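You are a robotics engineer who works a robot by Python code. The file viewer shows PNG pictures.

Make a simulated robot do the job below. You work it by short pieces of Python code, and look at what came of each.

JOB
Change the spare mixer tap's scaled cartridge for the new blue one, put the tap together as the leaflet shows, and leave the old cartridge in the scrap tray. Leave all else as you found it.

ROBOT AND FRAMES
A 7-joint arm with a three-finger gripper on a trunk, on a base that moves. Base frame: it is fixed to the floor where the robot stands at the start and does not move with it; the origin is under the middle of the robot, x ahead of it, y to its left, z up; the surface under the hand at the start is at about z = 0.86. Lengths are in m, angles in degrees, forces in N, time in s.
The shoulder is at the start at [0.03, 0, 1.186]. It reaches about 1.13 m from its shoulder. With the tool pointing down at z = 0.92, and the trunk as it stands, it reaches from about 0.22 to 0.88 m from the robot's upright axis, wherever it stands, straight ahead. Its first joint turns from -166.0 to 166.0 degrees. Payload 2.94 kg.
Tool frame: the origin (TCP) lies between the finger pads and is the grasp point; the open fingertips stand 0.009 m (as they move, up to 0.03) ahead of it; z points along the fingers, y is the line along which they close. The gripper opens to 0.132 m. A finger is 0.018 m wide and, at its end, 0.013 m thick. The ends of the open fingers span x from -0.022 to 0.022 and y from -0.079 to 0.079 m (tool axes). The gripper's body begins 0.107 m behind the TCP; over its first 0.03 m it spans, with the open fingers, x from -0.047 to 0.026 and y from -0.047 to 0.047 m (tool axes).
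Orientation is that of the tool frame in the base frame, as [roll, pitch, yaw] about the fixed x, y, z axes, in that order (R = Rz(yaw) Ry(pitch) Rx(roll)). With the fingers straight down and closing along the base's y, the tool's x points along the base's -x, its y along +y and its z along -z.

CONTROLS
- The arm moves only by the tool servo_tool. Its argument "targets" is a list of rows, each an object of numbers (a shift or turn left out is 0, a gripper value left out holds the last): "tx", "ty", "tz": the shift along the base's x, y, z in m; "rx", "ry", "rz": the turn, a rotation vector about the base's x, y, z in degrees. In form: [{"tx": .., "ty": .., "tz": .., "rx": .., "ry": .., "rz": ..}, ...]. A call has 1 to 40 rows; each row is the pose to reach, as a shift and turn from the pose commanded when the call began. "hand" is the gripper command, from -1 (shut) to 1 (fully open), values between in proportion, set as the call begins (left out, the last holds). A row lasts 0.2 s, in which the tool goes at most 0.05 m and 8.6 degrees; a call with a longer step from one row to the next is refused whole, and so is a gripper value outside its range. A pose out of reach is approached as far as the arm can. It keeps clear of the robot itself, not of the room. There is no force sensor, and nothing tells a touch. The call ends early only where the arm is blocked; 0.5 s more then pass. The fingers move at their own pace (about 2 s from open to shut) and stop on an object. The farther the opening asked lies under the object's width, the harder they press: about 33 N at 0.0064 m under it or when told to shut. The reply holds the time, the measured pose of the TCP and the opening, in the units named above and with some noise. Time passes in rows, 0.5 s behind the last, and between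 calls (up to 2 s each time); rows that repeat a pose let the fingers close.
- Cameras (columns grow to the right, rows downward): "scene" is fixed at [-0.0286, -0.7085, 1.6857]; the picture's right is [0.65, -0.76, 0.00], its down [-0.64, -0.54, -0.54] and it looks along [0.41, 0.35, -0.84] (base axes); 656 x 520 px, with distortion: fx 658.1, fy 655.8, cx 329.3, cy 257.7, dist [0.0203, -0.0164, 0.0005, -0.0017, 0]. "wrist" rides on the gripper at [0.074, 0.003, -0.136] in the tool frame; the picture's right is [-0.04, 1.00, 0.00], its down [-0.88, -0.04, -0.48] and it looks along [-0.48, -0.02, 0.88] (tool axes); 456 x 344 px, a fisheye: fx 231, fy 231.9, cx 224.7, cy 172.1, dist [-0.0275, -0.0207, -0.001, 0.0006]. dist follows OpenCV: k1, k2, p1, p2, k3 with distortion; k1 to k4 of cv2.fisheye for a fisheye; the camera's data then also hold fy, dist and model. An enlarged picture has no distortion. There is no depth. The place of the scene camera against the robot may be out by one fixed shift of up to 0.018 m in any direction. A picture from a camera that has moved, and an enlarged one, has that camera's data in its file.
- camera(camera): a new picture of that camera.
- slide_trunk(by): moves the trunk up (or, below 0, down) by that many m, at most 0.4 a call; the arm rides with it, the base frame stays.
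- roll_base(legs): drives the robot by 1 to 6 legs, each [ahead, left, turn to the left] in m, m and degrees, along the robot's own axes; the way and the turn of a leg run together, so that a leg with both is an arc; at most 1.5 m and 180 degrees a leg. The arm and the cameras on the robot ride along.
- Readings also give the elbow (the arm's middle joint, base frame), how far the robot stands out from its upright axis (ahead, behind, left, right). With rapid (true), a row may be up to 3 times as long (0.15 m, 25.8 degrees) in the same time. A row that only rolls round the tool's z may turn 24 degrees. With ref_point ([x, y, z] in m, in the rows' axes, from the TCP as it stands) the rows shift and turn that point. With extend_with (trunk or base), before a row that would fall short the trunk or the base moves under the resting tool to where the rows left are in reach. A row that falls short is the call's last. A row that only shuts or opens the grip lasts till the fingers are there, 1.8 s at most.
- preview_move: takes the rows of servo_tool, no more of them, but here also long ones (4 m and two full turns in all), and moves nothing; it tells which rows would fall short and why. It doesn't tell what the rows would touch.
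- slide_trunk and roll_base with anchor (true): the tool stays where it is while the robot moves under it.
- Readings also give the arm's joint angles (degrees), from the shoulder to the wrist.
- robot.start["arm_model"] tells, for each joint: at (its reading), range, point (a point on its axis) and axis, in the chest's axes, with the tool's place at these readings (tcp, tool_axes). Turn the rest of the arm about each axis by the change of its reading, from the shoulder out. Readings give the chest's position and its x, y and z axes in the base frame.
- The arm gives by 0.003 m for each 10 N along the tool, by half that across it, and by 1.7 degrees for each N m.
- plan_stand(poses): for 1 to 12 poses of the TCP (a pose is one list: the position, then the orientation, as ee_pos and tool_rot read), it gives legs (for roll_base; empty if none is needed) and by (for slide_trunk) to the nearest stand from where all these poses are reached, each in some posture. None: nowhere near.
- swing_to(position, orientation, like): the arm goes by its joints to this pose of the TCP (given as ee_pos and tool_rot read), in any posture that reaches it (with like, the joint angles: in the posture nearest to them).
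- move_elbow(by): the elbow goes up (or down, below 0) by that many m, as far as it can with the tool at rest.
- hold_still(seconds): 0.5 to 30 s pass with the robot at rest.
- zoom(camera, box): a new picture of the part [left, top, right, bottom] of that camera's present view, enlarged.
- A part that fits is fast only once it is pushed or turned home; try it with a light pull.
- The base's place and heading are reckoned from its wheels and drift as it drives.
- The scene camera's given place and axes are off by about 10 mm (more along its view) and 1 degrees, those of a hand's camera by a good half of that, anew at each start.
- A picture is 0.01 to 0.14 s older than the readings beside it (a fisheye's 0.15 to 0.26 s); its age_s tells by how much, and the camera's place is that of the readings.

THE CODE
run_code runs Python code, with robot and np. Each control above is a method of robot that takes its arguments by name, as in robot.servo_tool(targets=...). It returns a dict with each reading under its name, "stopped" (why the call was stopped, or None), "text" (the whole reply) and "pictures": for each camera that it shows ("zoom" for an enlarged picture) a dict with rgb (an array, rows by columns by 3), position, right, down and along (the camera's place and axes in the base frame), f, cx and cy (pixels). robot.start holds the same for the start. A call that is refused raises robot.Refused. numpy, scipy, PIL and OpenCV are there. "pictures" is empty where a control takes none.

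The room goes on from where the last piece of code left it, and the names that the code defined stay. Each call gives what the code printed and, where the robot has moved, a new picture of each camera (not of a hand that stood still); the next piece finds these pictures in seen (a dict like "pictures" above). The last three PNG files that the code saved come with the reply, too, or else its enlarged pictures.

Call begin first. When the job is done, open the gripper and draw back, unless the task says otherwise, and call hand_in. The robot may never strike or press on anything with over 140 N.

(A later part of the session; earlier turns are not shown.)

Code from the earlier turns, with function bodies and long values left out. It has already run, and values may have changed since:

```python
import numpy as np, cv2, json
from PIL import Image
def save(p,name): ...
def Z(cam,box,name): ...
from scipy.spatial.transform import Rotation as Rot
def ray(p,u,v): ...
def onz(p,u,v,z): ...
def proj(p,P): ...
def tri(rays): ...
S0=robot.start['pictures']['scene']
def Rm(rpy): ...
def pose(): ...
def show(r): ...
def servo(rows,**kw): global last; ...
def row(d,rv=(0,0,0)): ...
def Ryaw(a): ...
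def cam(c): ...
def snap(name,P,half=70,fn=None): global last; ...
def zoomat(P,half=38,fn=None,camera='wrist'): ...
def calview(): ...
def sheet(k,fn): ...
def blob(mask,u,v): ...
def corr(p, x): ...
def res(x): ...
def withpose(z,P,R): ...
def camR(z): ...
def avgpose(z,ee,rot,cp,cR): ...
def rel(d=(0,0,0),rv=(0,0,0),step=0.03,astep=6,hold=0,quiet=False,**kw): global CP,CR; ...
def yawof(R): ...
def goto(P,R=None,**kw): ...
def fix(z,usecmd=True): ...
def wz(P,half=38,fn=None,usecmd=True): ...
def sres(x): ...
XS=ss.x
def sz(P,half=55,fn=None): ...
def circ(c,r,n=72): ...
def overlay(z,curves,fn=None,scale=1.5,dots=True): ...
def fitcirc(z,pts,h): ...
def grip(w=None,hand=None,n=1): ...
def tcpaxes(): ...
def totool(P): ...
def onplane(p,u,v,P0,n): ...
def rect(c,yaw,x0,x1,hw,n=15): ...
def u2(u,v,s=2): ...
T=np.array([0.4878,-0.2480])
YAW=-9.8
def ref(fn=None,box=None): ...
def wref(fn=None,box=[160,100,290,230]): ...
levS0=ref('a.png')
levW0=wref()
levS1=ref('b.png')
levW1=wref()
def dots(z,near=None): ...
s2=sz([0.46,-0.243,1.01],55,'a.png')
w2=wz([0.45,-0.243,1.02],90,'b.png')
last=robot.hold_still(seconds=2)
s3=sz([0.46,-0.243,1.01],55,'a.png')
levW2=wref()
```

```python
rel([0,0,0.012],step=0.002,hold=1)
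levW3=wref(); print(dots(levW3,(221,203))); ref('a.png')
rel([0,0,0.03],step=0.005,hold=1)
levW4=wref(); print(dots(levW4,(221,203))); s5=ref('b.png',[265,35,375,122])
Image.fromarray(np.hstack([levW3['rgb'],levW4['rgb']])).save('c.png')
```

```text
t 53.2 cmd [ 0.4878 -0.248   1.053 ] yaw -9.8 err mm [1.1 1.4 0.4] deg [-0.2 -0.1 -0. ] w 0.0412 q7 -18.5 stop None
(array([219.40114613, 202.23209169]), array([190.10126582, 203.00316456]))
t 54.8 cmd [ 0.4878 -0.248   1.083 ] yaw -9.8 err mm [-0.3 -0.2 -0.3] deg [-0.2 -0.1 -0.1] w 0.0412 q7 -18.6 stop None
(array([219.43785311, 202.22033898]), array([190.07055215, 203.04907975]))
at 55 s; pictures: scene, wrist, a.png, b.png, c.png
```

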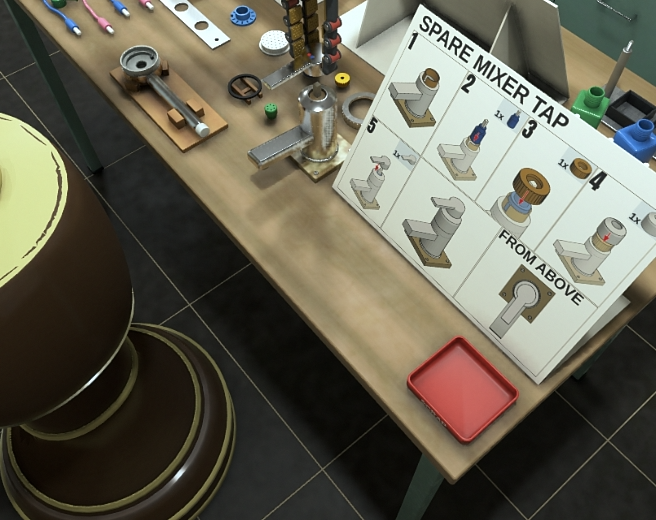

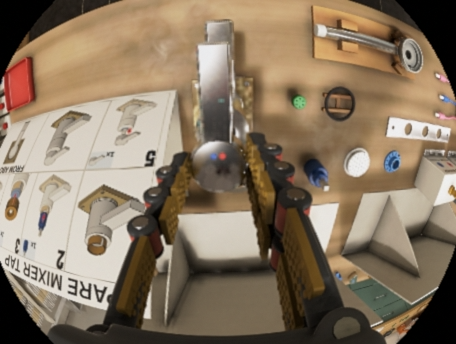

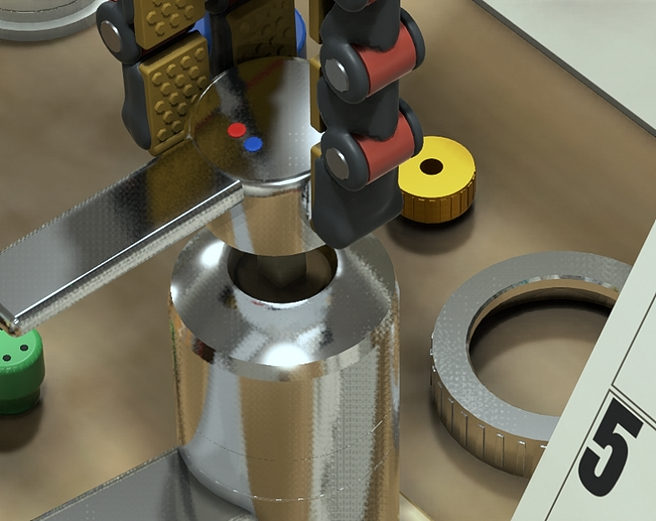

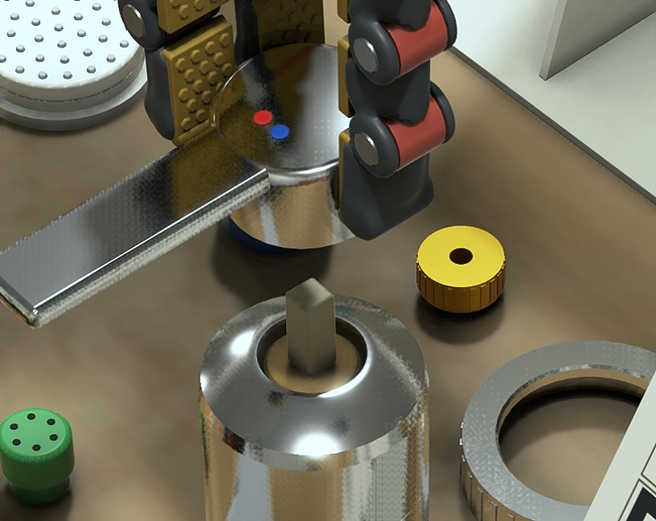

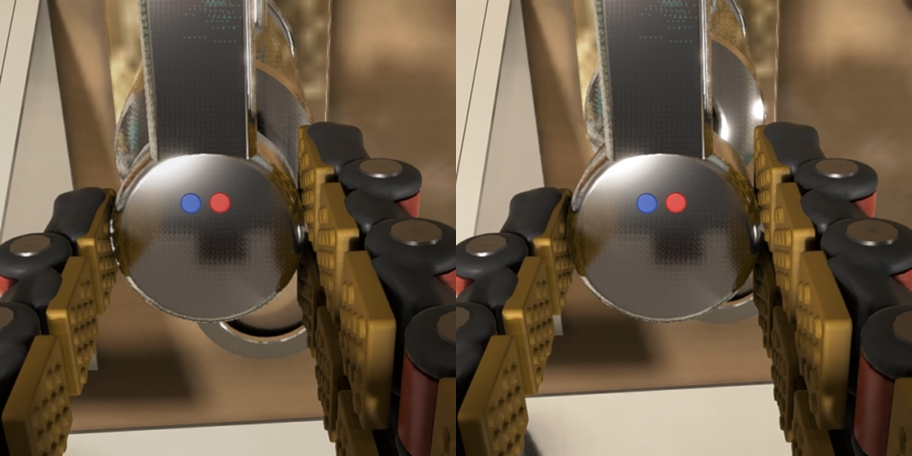

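```python
Sc=corr(S0,XS)
for n,(u,v),z in [('tray',(460,336),.88),('tray',(519,395),.88),('tray',(466,443),.88),('tray',(407,379),.88),('table corner',(452,482),.862),('leaflet BL',(334,187),.865),('leaflet BR',(538,383),.865),('leaflet TL',(421,3),1.14),('table edge',(200,203),.862),('table edge',(330,345),.862),('spout',(249,153),.94),('spout',(258,164),.94),('block',(184,151),.862),('block',(228,126),.87)]:
    print(n,np.round(onz(Sc,u,v,z),3))
pl=sz([0.45,-0.28,0.87],40,'a.png')
print('stem top old',onz(s5,310,290,1.012))
for h in (1.008,1.012,1.016): print(h,onz(s5,310,290,h))
```

```text
tray [ 0.363 -0.607  0.88 ]
tray [ 0.344 -0.711  0.88 ]
tray [ 0.25  -0.695  0.88 ]
tray [ 0.269 -0.59   0.88 ]
table corner [ 0.207 -0.708  0.862]
leaflet BL [ 0.452 -0.31   0.865]
leaflet BR [ 0.381 -0.72   0.865]
leaflet TL [ 0.585 -0.341  1.14 ]
table edge [ 0.296 -0.172  0.862]
table edge [ 0.246 -0.479  0.862]
spout [ 0.375 -0.212  0.94 ]
spout [ 0.369 -0.236  0.94 ]
block [ 0.352 -0.076  0.862]
block [ 0.432 -0.097  0.87 ]
stem top old [ 0.49171942 -0.24431429  1.012     ]
1.008 [ 0.49480286 -0.24148847  1.008     ]
1.012 [ 0.49171942 -0.24431429  1.012     ]
1.016 [ 0.48863598 -0.24714011  1.016     ]
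at 55 s; pictures: a.png
```

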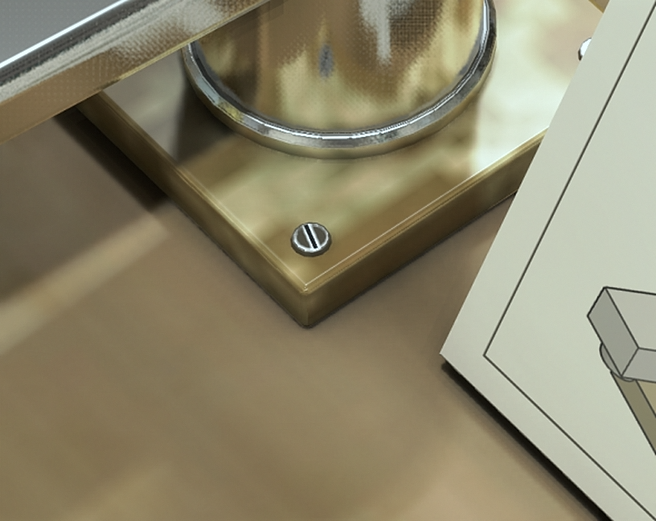

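```python
def zat(p,u,v,xy):
    o,d=ray(p,u,v); t=np.dot(np.array(xy)-o[:2],d[:2])/np.dot(d[:2],d[:2]); return o+d*t
print('screw',zat(pl,311,238,[0.4458,-0.2775]))
c=T+Rot.from_euler('z',YAW,degrees=True).apply([-0.045,-0.045,0])[:2]; print(c, zat(pl,306,293,c),zat(pl,305,328,c))
LP=np.array([0.345,-0.525])
goto([0.40,-0.27,1.083],step=0.02,quiet=True)
goto([0.345,-0.36,1.06],step=0.025,quiet=True)
Rl=Ryaw(YAW); Rl=Rot.from_rotvec(Rl.apply([0,1,0])*8,degrees=True)*Rl
goto([*LP,0.98],Rl,step=0.025,quiet=True)
goto([*LP,0.912],Rl,step=0.012,hold=1)
print(dots(wref(),(221,203)))
s6=sz([LP[0]-0.025,LP[1],0.88],55,'b.png'); w6=wz([LP[0]-0.035,LP[1],0.9],90,'c.png')
```

```text
screw [ 0.44640861 -0.2781525   0.88014432]
[ 0.43579722 -0.28468393] [ 0.43658591 -0.28552602  0.87900447] [ 0.43628739 -0.28520656  0.86835308]
t 61.8 cmd [ 0.345 -0.525  0.912] yaw -9.8 err mm [ 0.8 -1.2  0.2] deg [-0.1  0.  -0.3] w 0.0412 q7 -40.8 stop None
(array([219.28228228, 202.22222222]), array([190.48829431, 202.96989967]))
at 62 s; pictures: scene, wrist, b.png, c.png
```

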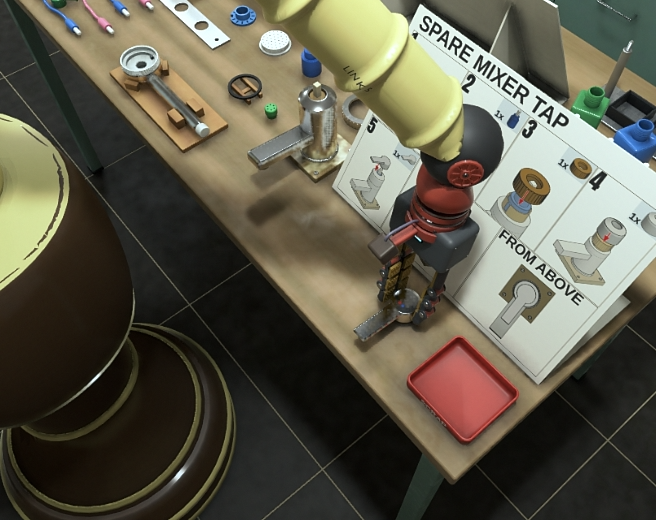

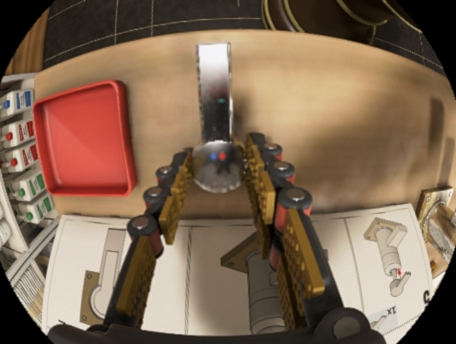

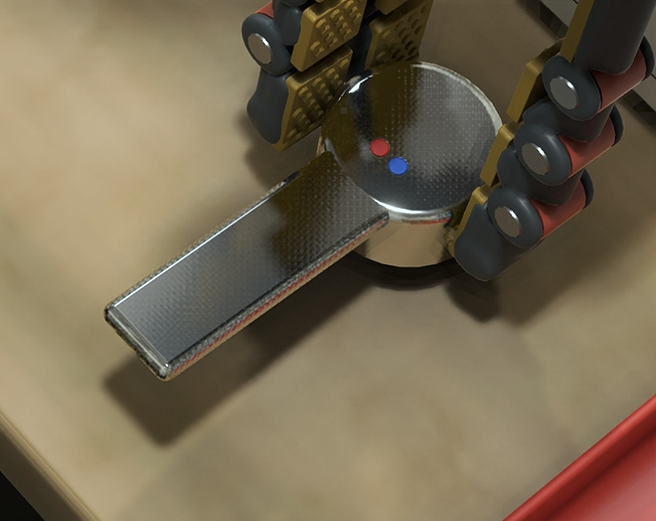

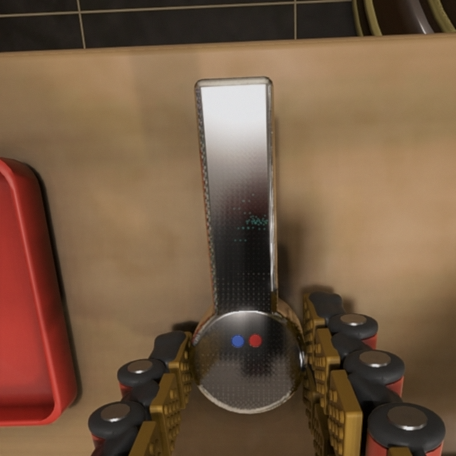

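```python
rel([0,0,-0.006],step=0.003,hold=1)
def track_lever(near_w=(221,203)):
    z=sz([LP[0]-0.025,LP[1],0.88],55); d=dots(z,(380,150)); w=dots(wref(),near_w)
    print('   scene',np.round(d[0],1),'wrist',np.round(w[0],1)); return z,d,w
z,d0,w0=track_lever()
for i in range(5):
    rel([0,0,-0.0015],hold=2); z,d,w=track_lever()
    if np.linalg.norm(d[0]-d0[0])<1.5 or np.linalg.norm(w[0]-w0[0])>1.5: break
    d0=d
save(z,'a.png')
```

```text
t 62.5 cmd [ 0.345 -0.525  0.906] yaw -9.8 err mm [ 0.2 -0.6  0.3] deg [-0.1  0.  -0.3] w 0.0412 q7 -40.7 stop None
   scene [373.2 158.6] wrist [219.3 202.2]
t 63.2 cmd [ 0.345  -0.525   0.9045] yaw -9.8 err mm [-0.5  1.9  0.2] deg [-0.1  0.  -0.3] w 0.0412 q7 -40.7 stop None
   scene [371.5 161.1] wrist [219.3 202.2]
t 63.9 cmd [ 0.345 -0.525  0.903] yaw -9.8 err mm [ 0.3  1.5 -0.9] deg [-0.1  0.  -0.3] w 0.0412 q7 -40.6 stop None
   scene [368.6 164.3] wrist [219.3 202.2]
t 64.6 cmd [ 0.345  -0.525   0.9015] yaw -9.8 err mm [-0.2  0.2 -0.1] deg [-0.1  0.  -0.3] w 0.0412 q7 -40.6 stop None
   scene [371.5 168.5] wrist [219.3 202.2]
t 65.3 cmd [ 0.345 -0.525  0.9  ] yaw -9.8 err mm [ 0.   0.7 -0.3] deg [-0.1  0.  -0.3] w 0.0412 q7 -40.6 stop None
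   scene [369.7 171.2] wrist [219.3 202.2]
t 66.0 cmd [ 0.345  -0.525   0.8985] yaw -9.8 err mm [-0.2  1.1 -0.5] deg [-0.1  0.  -0.3] w 0.0412 q7 -40.6 stop None
   scene [369.3 173.5] wrist [219.3 202.3]
at 66 s; pictures: scene, wrist, a.png
```

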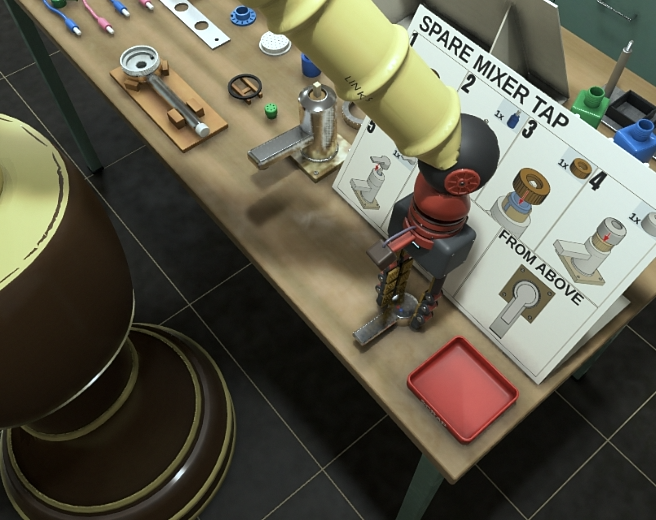

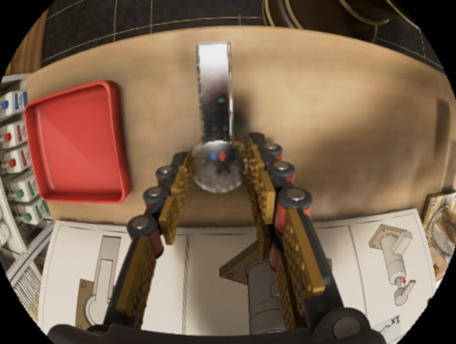

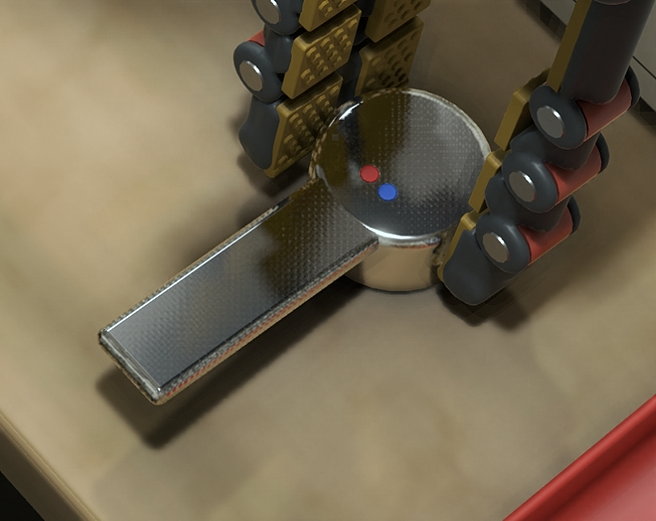

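```python
d0=d
for i in range(4):
    rel([0,0,-0.0015],hold=2); z,d,w=track_lever()
    if (d[0]-d0[0])[1]<1.5 or np.linalg.norm(w[0]-w0[0])>0.8: break
    d0=d
save(z,'a.png')
```

```text
t 66.7 cmd [ 0.345 -0.525  0.897] yaw -9.8 err mm [-0.4  0.6  0.9] deg [-0.2 -0.2 -0.2] w 0.0412 q7 -40.7 stop None
   scene [370.1 175.8] wrist [219.3 202.3]
t 67.4 cmd [ 0.345  -0.525   0.8955] yaw -9.8 err mm [-0.6  0.7  2.1] deg [-0.3  0.1 -0.2] w 0.0412 q7 -40.6 stop None
   scene [369.2 176.6] wrist [219.3 201.9]
at 67 s; pictures: scene, wrist, a.png
```

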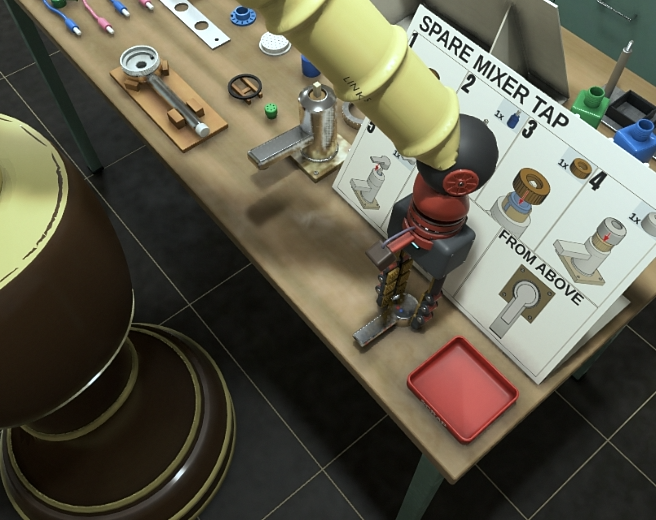

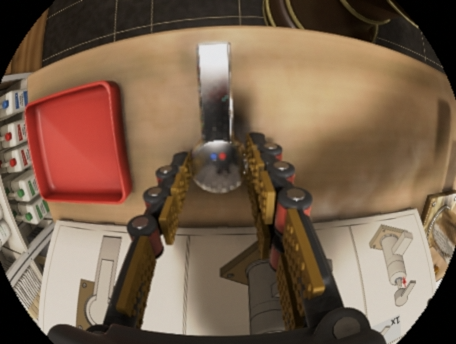

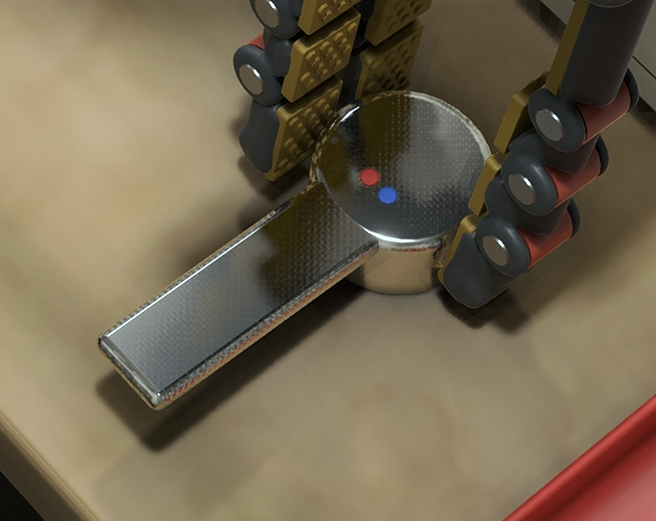

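```python
rel([0,0,0.001],quiet=True)
grip(0.046,n=2); grip(0.06,n=2)
z,d,w=track_lever(); save(z,'a.png')
rel([0,0,0.05],step=0.012,quiet=True)
goto([*LP,0.97],Ryaw(YAW),hold=1)
levT_s=sz([LP[0]-0.025,LP[1],0.88],55,'b.png'); levT_w=wz([LP[0]-0.035,LP[1],0.89],70,'c.png')
```

```text
t 68.8 hand -0.303 w 0.0466 err [-0.8 -0.5 -0.8] deg [-0.2  0.1 -0.2] None
t 70.0 hand -0.091 w 0.0604 err [-0.7 -0.3 -0.7] deg [-0.1  0.  -0.2] None
   scene [368.5 177. ] wrist [217.2 204. ]
t 72.7 cmd [ 0.345 -0.525  0.97 ] yaw -9.8 err mm [-0.7  0.5 -0.7] deg [ 0.1 -0.  -0.1] w 0.0604 q7 -49.3 stop None
at 73 s; pictures: scene, wrist, a.png, b.png, c.png
```

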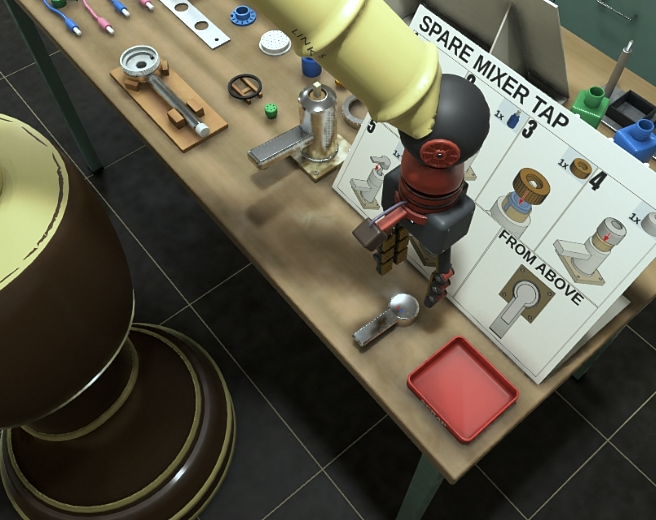

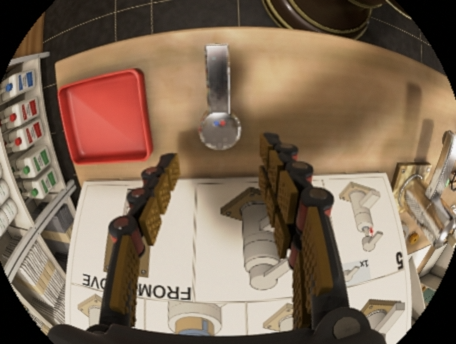

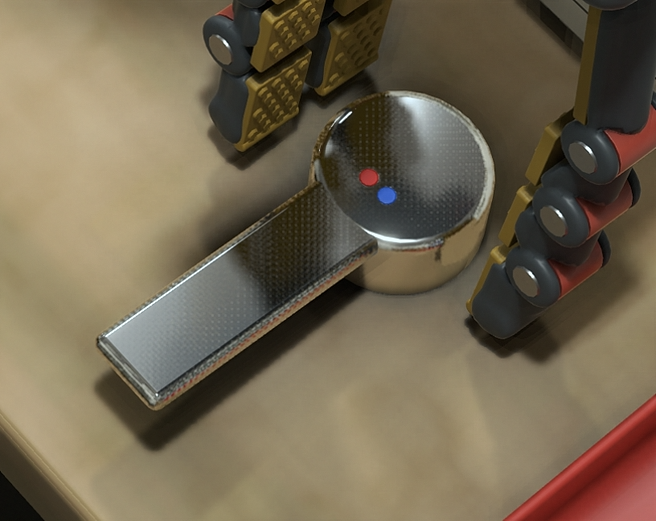

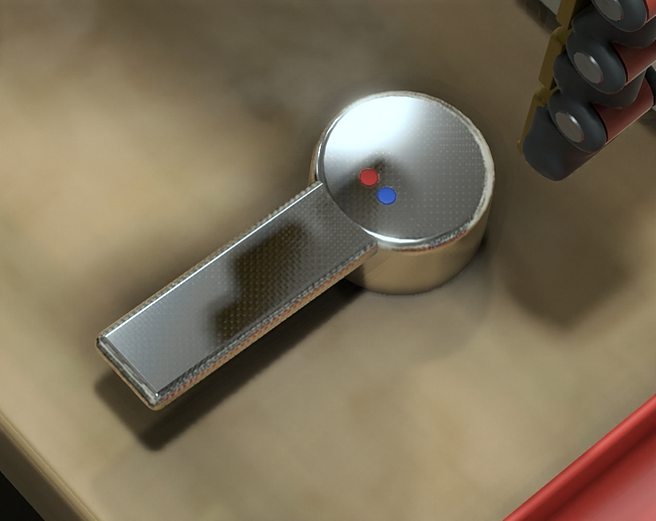

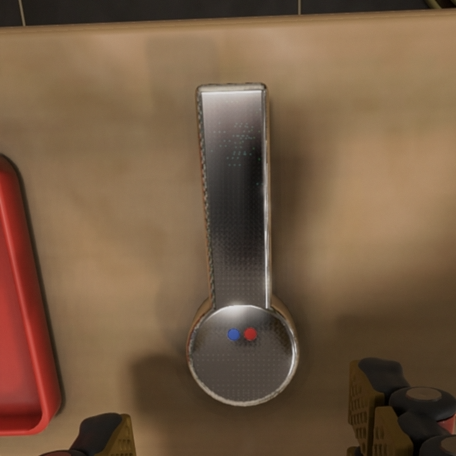

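```python
grip(0.08)
goto([0.36,-0.40,1.07],step=0.03,quiet=True)
goto([0.42,-0.26,1.10],quiet=True)
goto([0.53,-0.255,1.10],hold=1)
shr_top=wz([*T,1.0],38)
shrS0=ref()
def sq(c,yaw,h,n=6): return rect(c,yaw,-h,h,h,n)
overlay(shr_top,[circ([*T,0.987],.0285),circ([*T,0.997],.014),sq([*T,1.017],YAW,0.0045)],'a.png',scale=2)
overlay(shrS0,[circ([*T,0.987],.029),circ([*T,0.997],.014),sq([*T,1.017],YAW,0.0045),circ([*T,0.9575],.029)],'b.png',scale=1.5)
goto([*T,1.06],quiet=True)
goto([*T,0.992],step=0.012,hold=1)
ref('c.png')
```

```text
t 73.4 hand 0.212 w 0.0807 err [-0.8  0.9 -0.2] deg [ 0.1 -0.  -0.1] None
t 79.5 cmd [ 0.53  -0.255  1.1  ] yaw -9.8 err mm [-0.3  0.2 -0.7] deg [ 0.1 -0.1 -0.3] w 0.0807 q7 -17.4 stop None
t 81.9 cmd [ 0.4878 -0.248   0.992 ] yaw -9.8 err mm [ 0.7  0.  -0.2] deg [ 0.1 -0.1 -0.2] w 0.0807 q7 -18.9 stop None
at 82 s; pictures: scene, wrist, a.png, b.png, c.png
```

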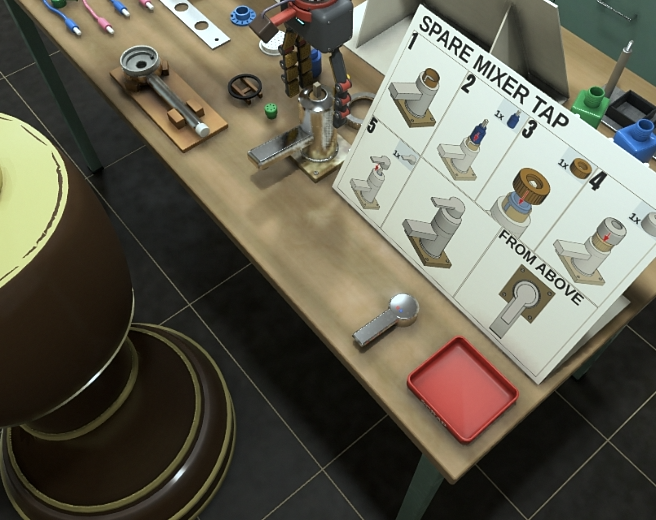

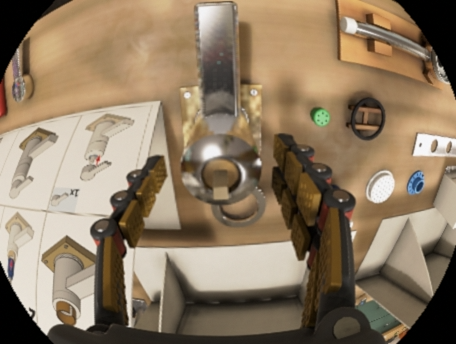

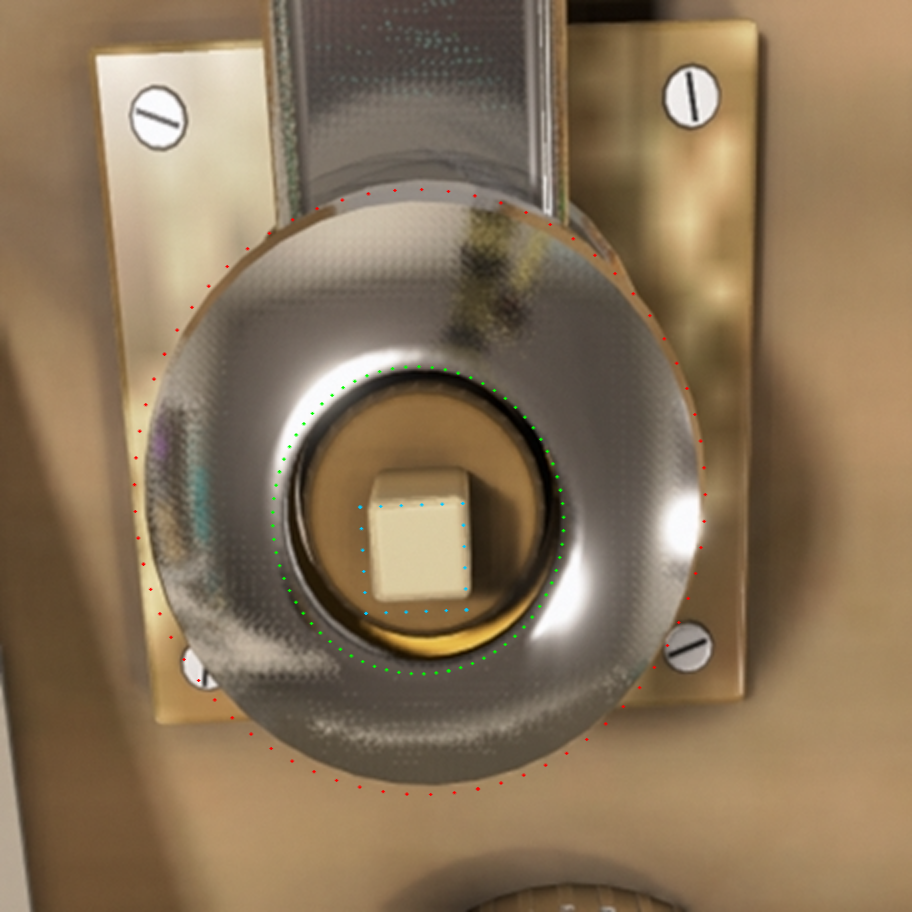

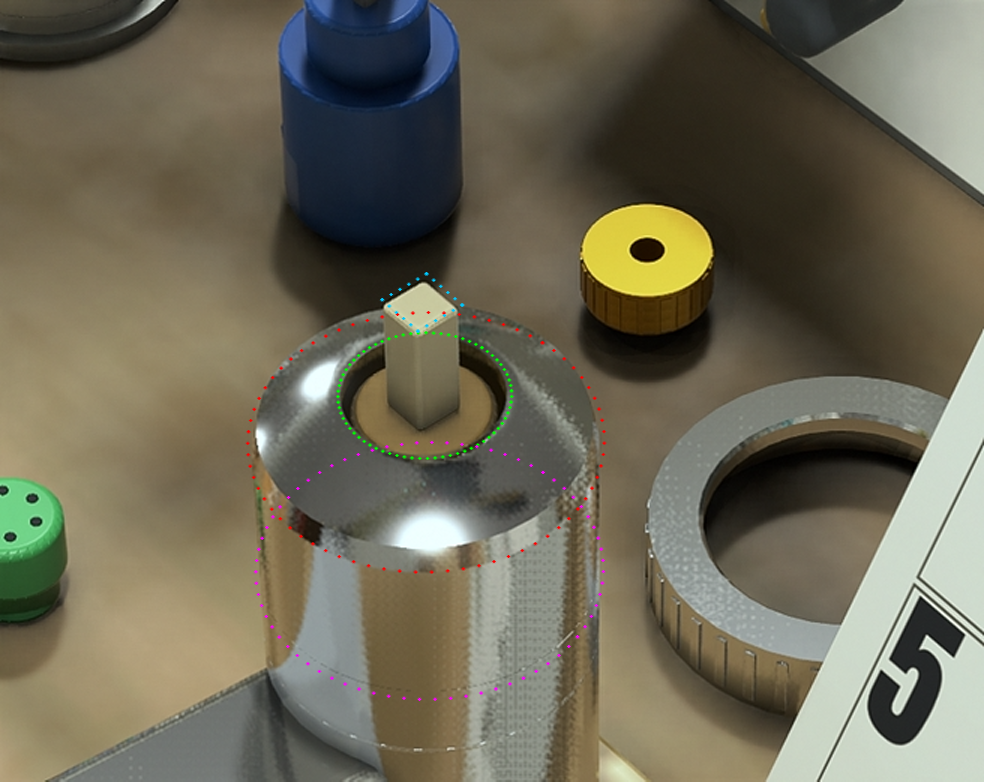

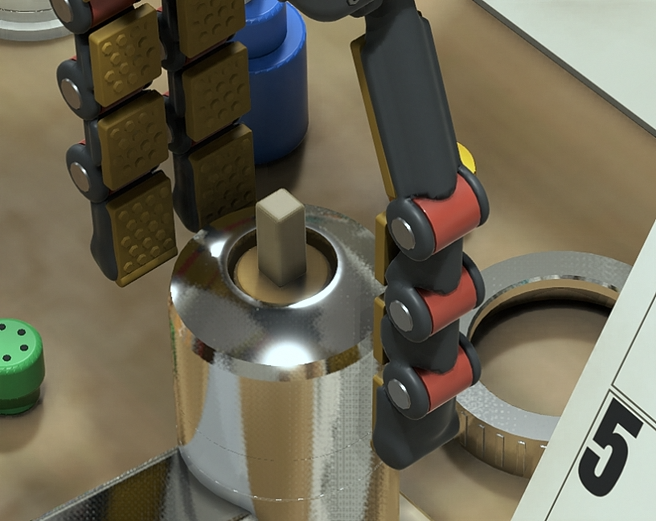

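```python
grip(0.064); grip(hand=-1,n=3)
shS1=ref('a.png'); WB=[150,90,300,240]; shW1=wref(box=WB)
for i in range(3): rel([0,0,0.002],hold=2)
shS2=ref('b.png'); shW2=wref(box=WB)
Image.fromarray(np.hstack([shW1['rgb'],shW2['rgb']])).save('c.png')
```

```text
t 82.9 hand -0.03 w 0.0643 err [ 1.1 -0.9  0.2] deg [ 0.2 -0.1 -0.2] None
t 84.5 hand -1 w 0.0563 err [ 0.3  0.5 -0.4] deg [ 0.1 -0.1 -0.3] None
t 85.2 cmd [ 0.4878 -0.248   0.994 ] yaw -9.8 err mm [-0.1  0.3  1.4] deg [ 0.1 -0.1 -0.3] w 0.0563 q7 -18.9 stop None
t 85.9 cmd [ 0.4878 -0.248   0.996 ] yaw -9.8 err mm [ 1.7  1.1 -1.2] deg [ 0.1 -0.1 -0.3] w 0.0563 q7 -18.8 stop None
t 86.7 cmd [ 0.4878 -0.248   0.998 ] yaw -9.8 err mm [ 0.   0.1 -0.4] deg [ 0.1 -0.1 -0.3] w 0.0563 q7 -18.8 stop None
at 87 s; pictures: scene, wrist, a.png, b.png, c.png
```

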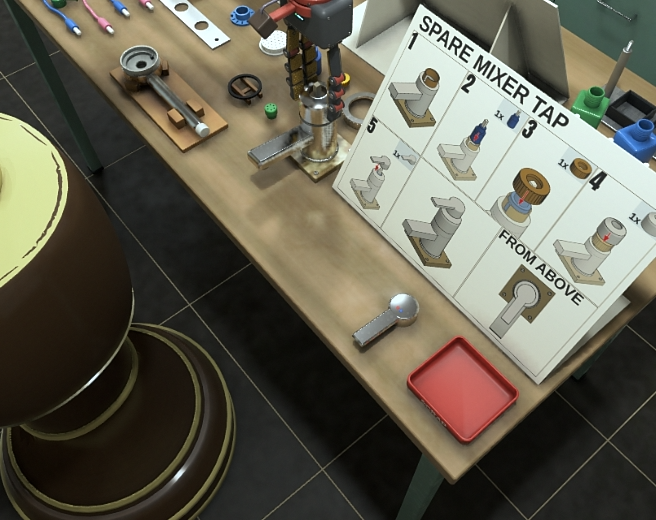

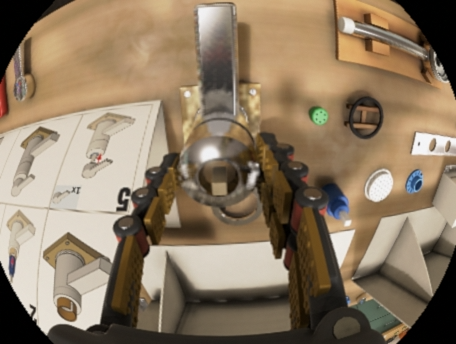

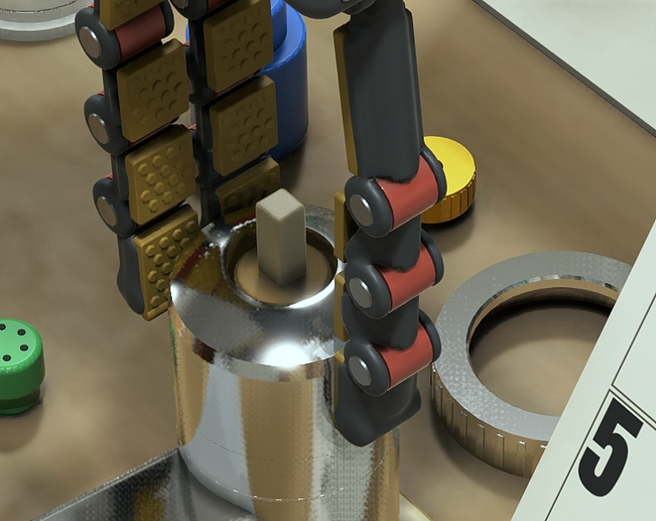

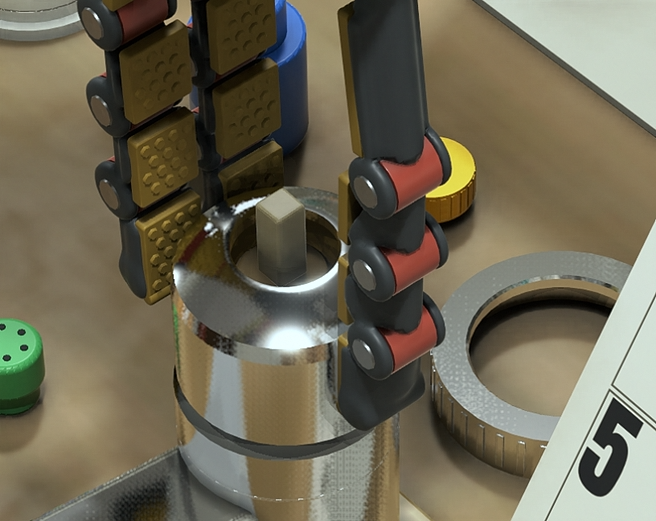

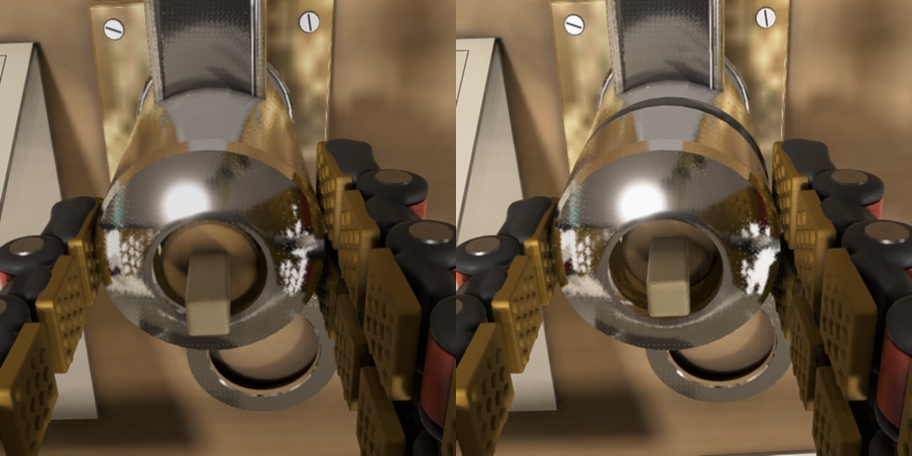

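```python
rel([0,0,0.03],step=0.004,quiet=True); rel([0,0,0.052],step=0.008,hold=1)
shW3=wref(box=WB)
SP=np.array([0.35,-0.425])
goto([0.40,-0.28,1.08],step=0.02,quiet=True)
nutS0=ref('a.png')
goto([*SP,1.0],step=0.025,quiet=True)
goto([*SP,0.905],step=0.012,hold=1)
shW4=wref(box=WB); Image.fromarray(np.hstack([shW3['rgb'],shW4['rgb']])).save('c.png')
sz([*SP,0.88],55,'b.png');
```

```text
t 90.6 cmd [ 0.4878 -0.248   1.08  ] yaw -9.8 err mm [0.  0.7 0.3] deg [ 0.1  0.1 -0.3] w 0.0563 q7 -18.7 stop None
t 96.3 cmd [ 0.35  -0.425  0.905] yaw -9.8 err mm [-0.4  1.2  0.4] deg [ 0.1 -0.  -0.3] w 0.0563 q7 -43.3 stop None
at 96 s; pictures: scene, wrist, a.png, c.png, b.png
```

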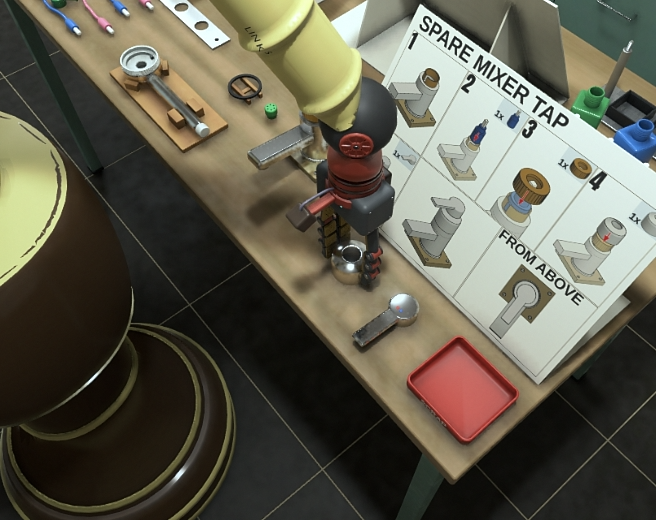

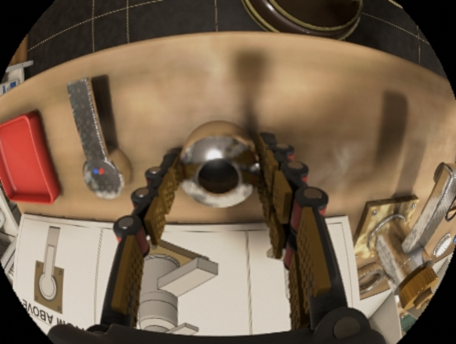

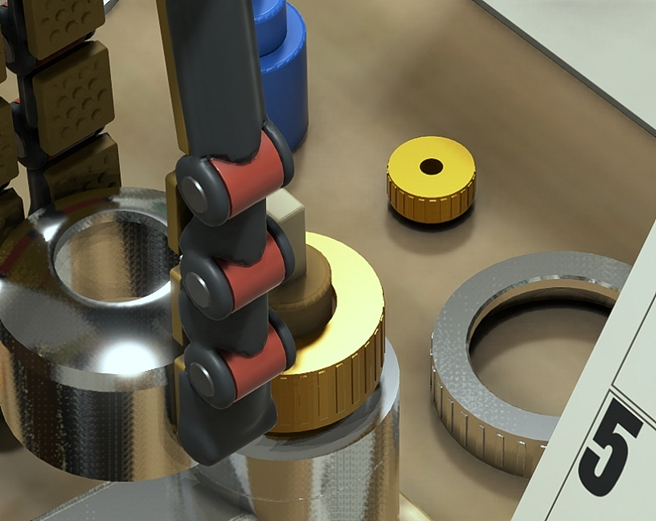

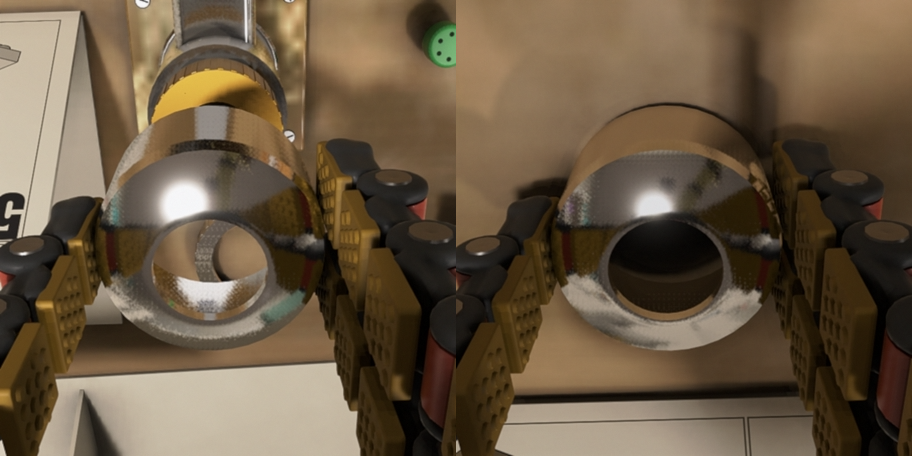

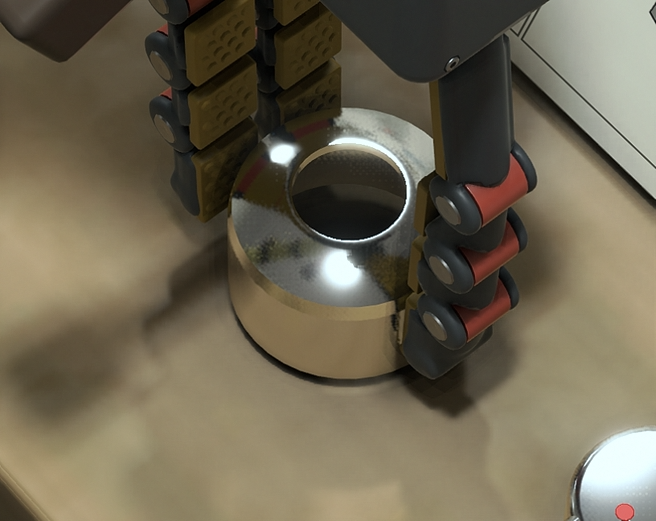

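```python
def tmatch(a,b,box,m=14):
    x0,y0,x1,y1=box
    ga=cv2.cvtColor(a,cv2.COLOR_RGB2GRAY).astype(np.float32); gb=cv2.cvtColor(b,cv2.COLOR_RGB2GRAY).astype(np.float32)
    r=cv2.matchTemplate(gb[y0-m:y1+m,x0-m:x1+m],ga[y0:y1,x0:x1],cv2.TM_CCOEFF_NORMED)
    j,i=np.unravel_index(r.argmax(),r.shape)
    def sub(l,c,h): 
        d=l-2*c+h; return 0 if d==0 else 0.5*(l-h)/d
    dx=sub(r[j,i-1],r[j,i],r[j,i+1]) if 0<i<2*m else 0; dy=sub(r[j-1,i],r[j,i],r[j+1,i]) if 0<j<2*m else 0
    return np.array([i-m+dx,j-m+dy])
def lower(Pview,box,n=8,dz=0.0015,thr=1.3):
    z0=sz(Pview,55)
    for i in range(n):
        rel([0,0,-dz],hold=2); z1=sz(Pview,55); d=tmatch(z0['rgb'],z1['rgb'],box); print('    moved px',np.round(d,1)); z0=z1
        if d[1]<thr: break
    return z1
z=lower([*SP,0.88],(410,185,535,360)); save(z,'a.png')
```

```text
t 96.9 cmd [ 0.35   -0.425   0.9035] yaw -9.8 err mm [-0.1  0.4 -1.1] deg [ 0.1 -0.  -0.3] w 0.0563 q7 -43.4 stop None
    moved px [0.4 4.2]
t 97.6 cmd [ 0.35  -0.425  0.902] yaw -9.8 err mm [-0.5  1.6 -0. ] deg [ 0.1  0.1 -0.3] w 0.0563 q7 -43.4 stop None
    moved px [-4.2  3.5]
t 98.3 cmd [ 0.35   -0.425   0.9005] yaw -9.8 err mm [-0.1  0.1  0.3] deg [ 0.1 -0.  -0.3] w 0.0563 q7 -43.4 stop None
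    moved px [2.6 2.1]
t 99.0 cmd [ 0.35  -0.425  0.899] yaw -9.8 err mm [ 0.3  0.9 -0.5] deg [ 0.1 -0.  -0.3] w 0.0563 q7 -43.3 stop None
    moved px [0.7 2.2]
t 99.7 cmd [ 0.35   -0.425   0.8975] yaw -9.8 err mm [-0.1  0.7  1. ] deg [ 0.1 -0.  -0.3] w 0.0563 q7 -43.4 stop None
    moved px [-0.3  1.9]
t 100.4 cmd [ 0.35  -0.425  0.896] yaw -9.8 err mm [-0.1  0.7  2.5] deg [ 0.1 -0.  -0.3] w 0.0563 q7 -43.4 stop None
    moved px [0. 0.]
at 100 s; pictures: scene, wrist, a.png
```

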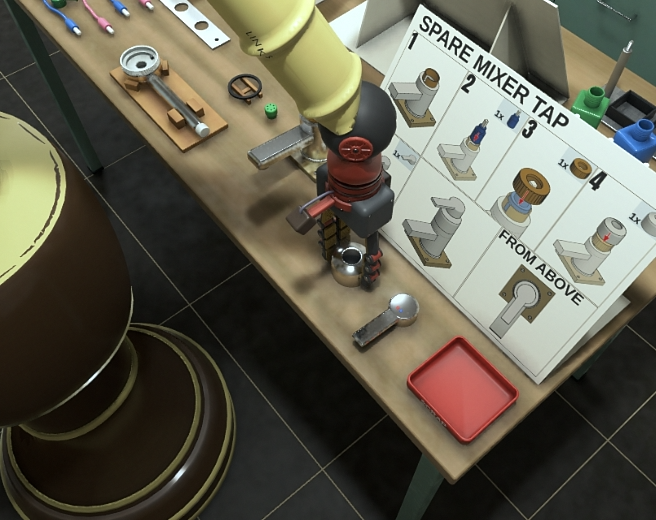

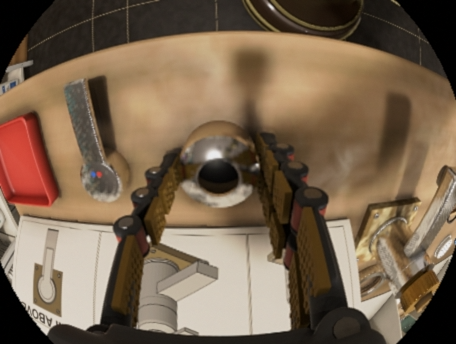

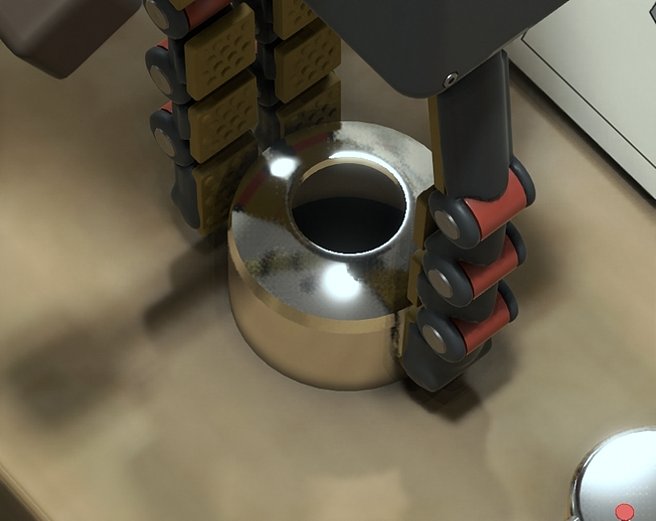

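```python
rel([0,0,0.0017],quiet=True)
grip(0.061,n=2); grip(0.074,n=2)
shT_w=wref(box=WB)
rel([0,0,0.06],step=0.012,quiet=True)
shT_s=sz([*SP,0.88],55)
goto([0.38,-0.36,1.07],quiet=True)
goto([0.44,-0.26,1.10],quiet=True)
goto([0.53,-0.255,1.10],hold=1)
nut_top=wz([*T,0.99],38); nutS0=ref()
overlay(nut_top,[circ([*T,0.985],.024),circ([*T,0.985],.0125),sq([*T,1.016],YAW,0.0045)],'a.png',scale=2)
overlay(nutS0,[circ([*T,0.985],.024),circ([*T,0.965],.024),circ([*T,0.9585],.028),circ([*T,0.994],.011)],'b.png',scale=1.5)
```

```text
t 102.0 hand -0.076 w 0.0607 err [-0.6 -0.7 -0.8] deg [ 0.1  0.1 -0.3] None
t 103.0 hand 0.121 w 0.0743 err [-0.3 -0.9 -0.6] deg [ 0.2  0.1 -0.3] None
t 108.6 cmd [ 0.53  -0.255  1.1  ] yaw -9.8 err mm [-2.8  0.7 -1. ] deg [ 0.   0.1 -0.2] w 0.0743 q7 -17.3 stop None
at 109 s; pictures: scene, wrist, a.png, b.png
```

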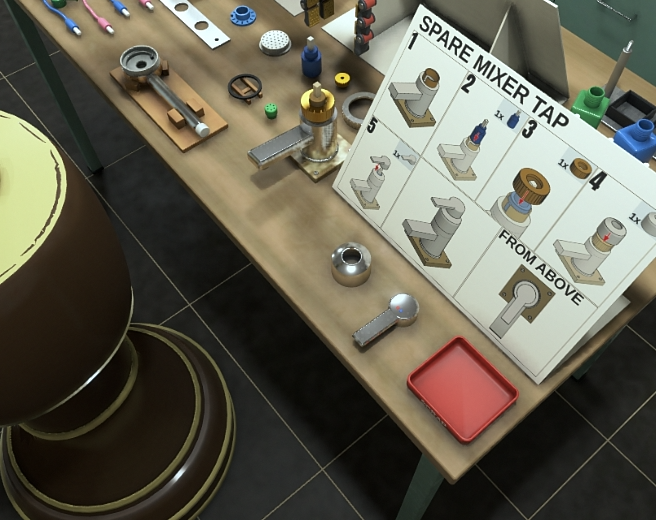

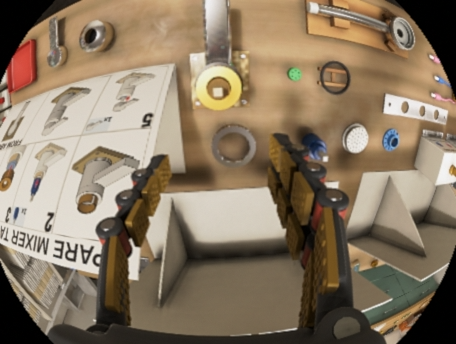

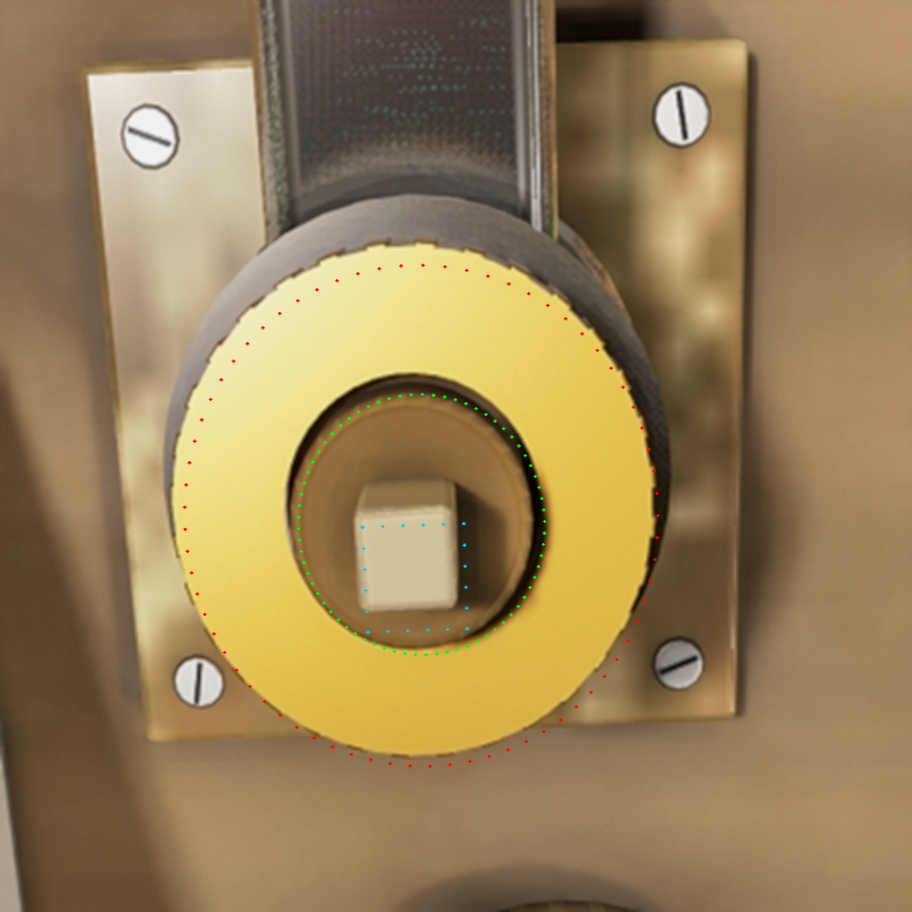

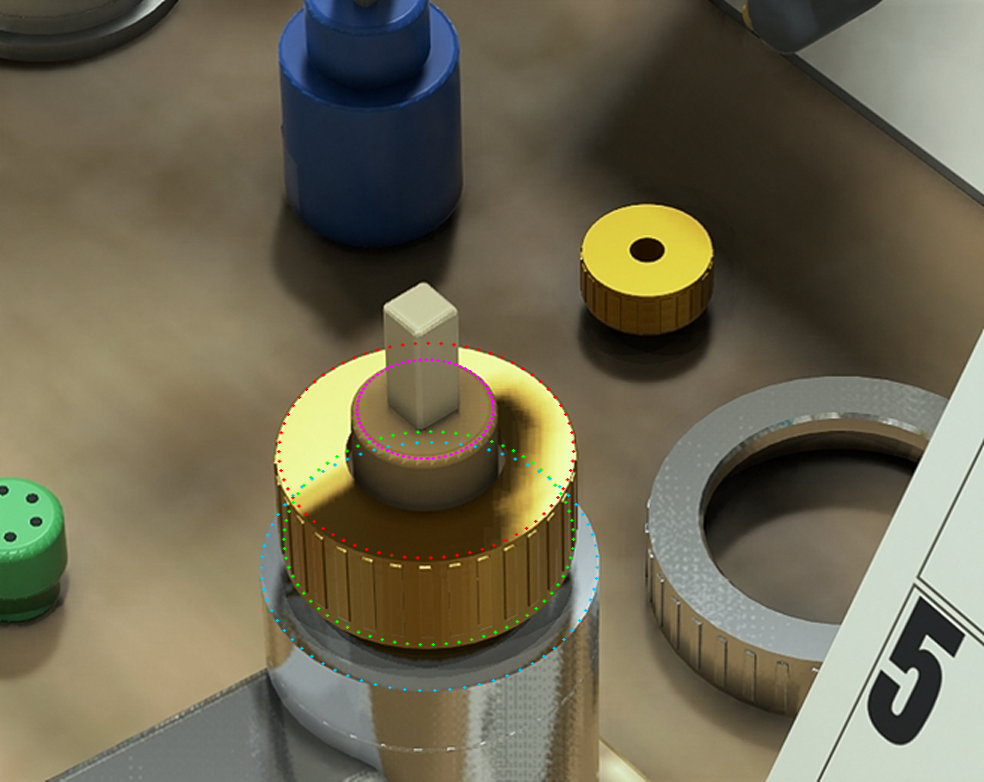

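```python
def turn(a,dz=0,astep=8,**kw): return rel([0,0,dz],[0,0,a],astep=astep,**kw)
grip(0.064)
goto([*T,1.08],quiet=True)
turn(-120,quiet=True)
goto([*T,1.03],step=0.015,quiet=True)
NZ=0.9965
goto([*T,NZ],step=0.008,hold=1)
ref('a.png')
grip(0.056); grip(hand=-1,n=3)
nW0=wref(box=WB)
turn(30,astep=4,hold=2)
nW1=wref(box=WB); ref('b.png'); Image.fromarray(np.hstack([nW0['rgb'],nW1['rgb']])).save('c.png')
```

```text
t 109.3 hand -0.03 w 0.0645 err [-0.2  0.7 -1.2] deg [-0.1 -0.2 -0.2] None
t 116.3 cmd [ 0.4878 -0.248   0.9965] yaw -129.8 err mm [-0.3  0.8 -0.9] deg [ 0.1  0.1 -0. ] w 0.0641 q7 101.1 stop None
t 117.5 hand -0.152 w 0.0565 err [ 0.1  0.7 -0.6] deg [ 0.1  0.2 -0. ] None
t 118.9 hand -1 w 0.0478 err [-0.1  1.1  0.1] deg [-0.   0.3 -0. ] None
t 121.0 cmd [ 0.4878 -0.248   0.9965] yaw -99.8 err mm [0.1 1.  0.1] deg [-0.   0.3 -0.3] w 0.0478 q7 72.0 stop None
at 121 s; pictures: scene, wrist, a.png, b.png, c.png
```

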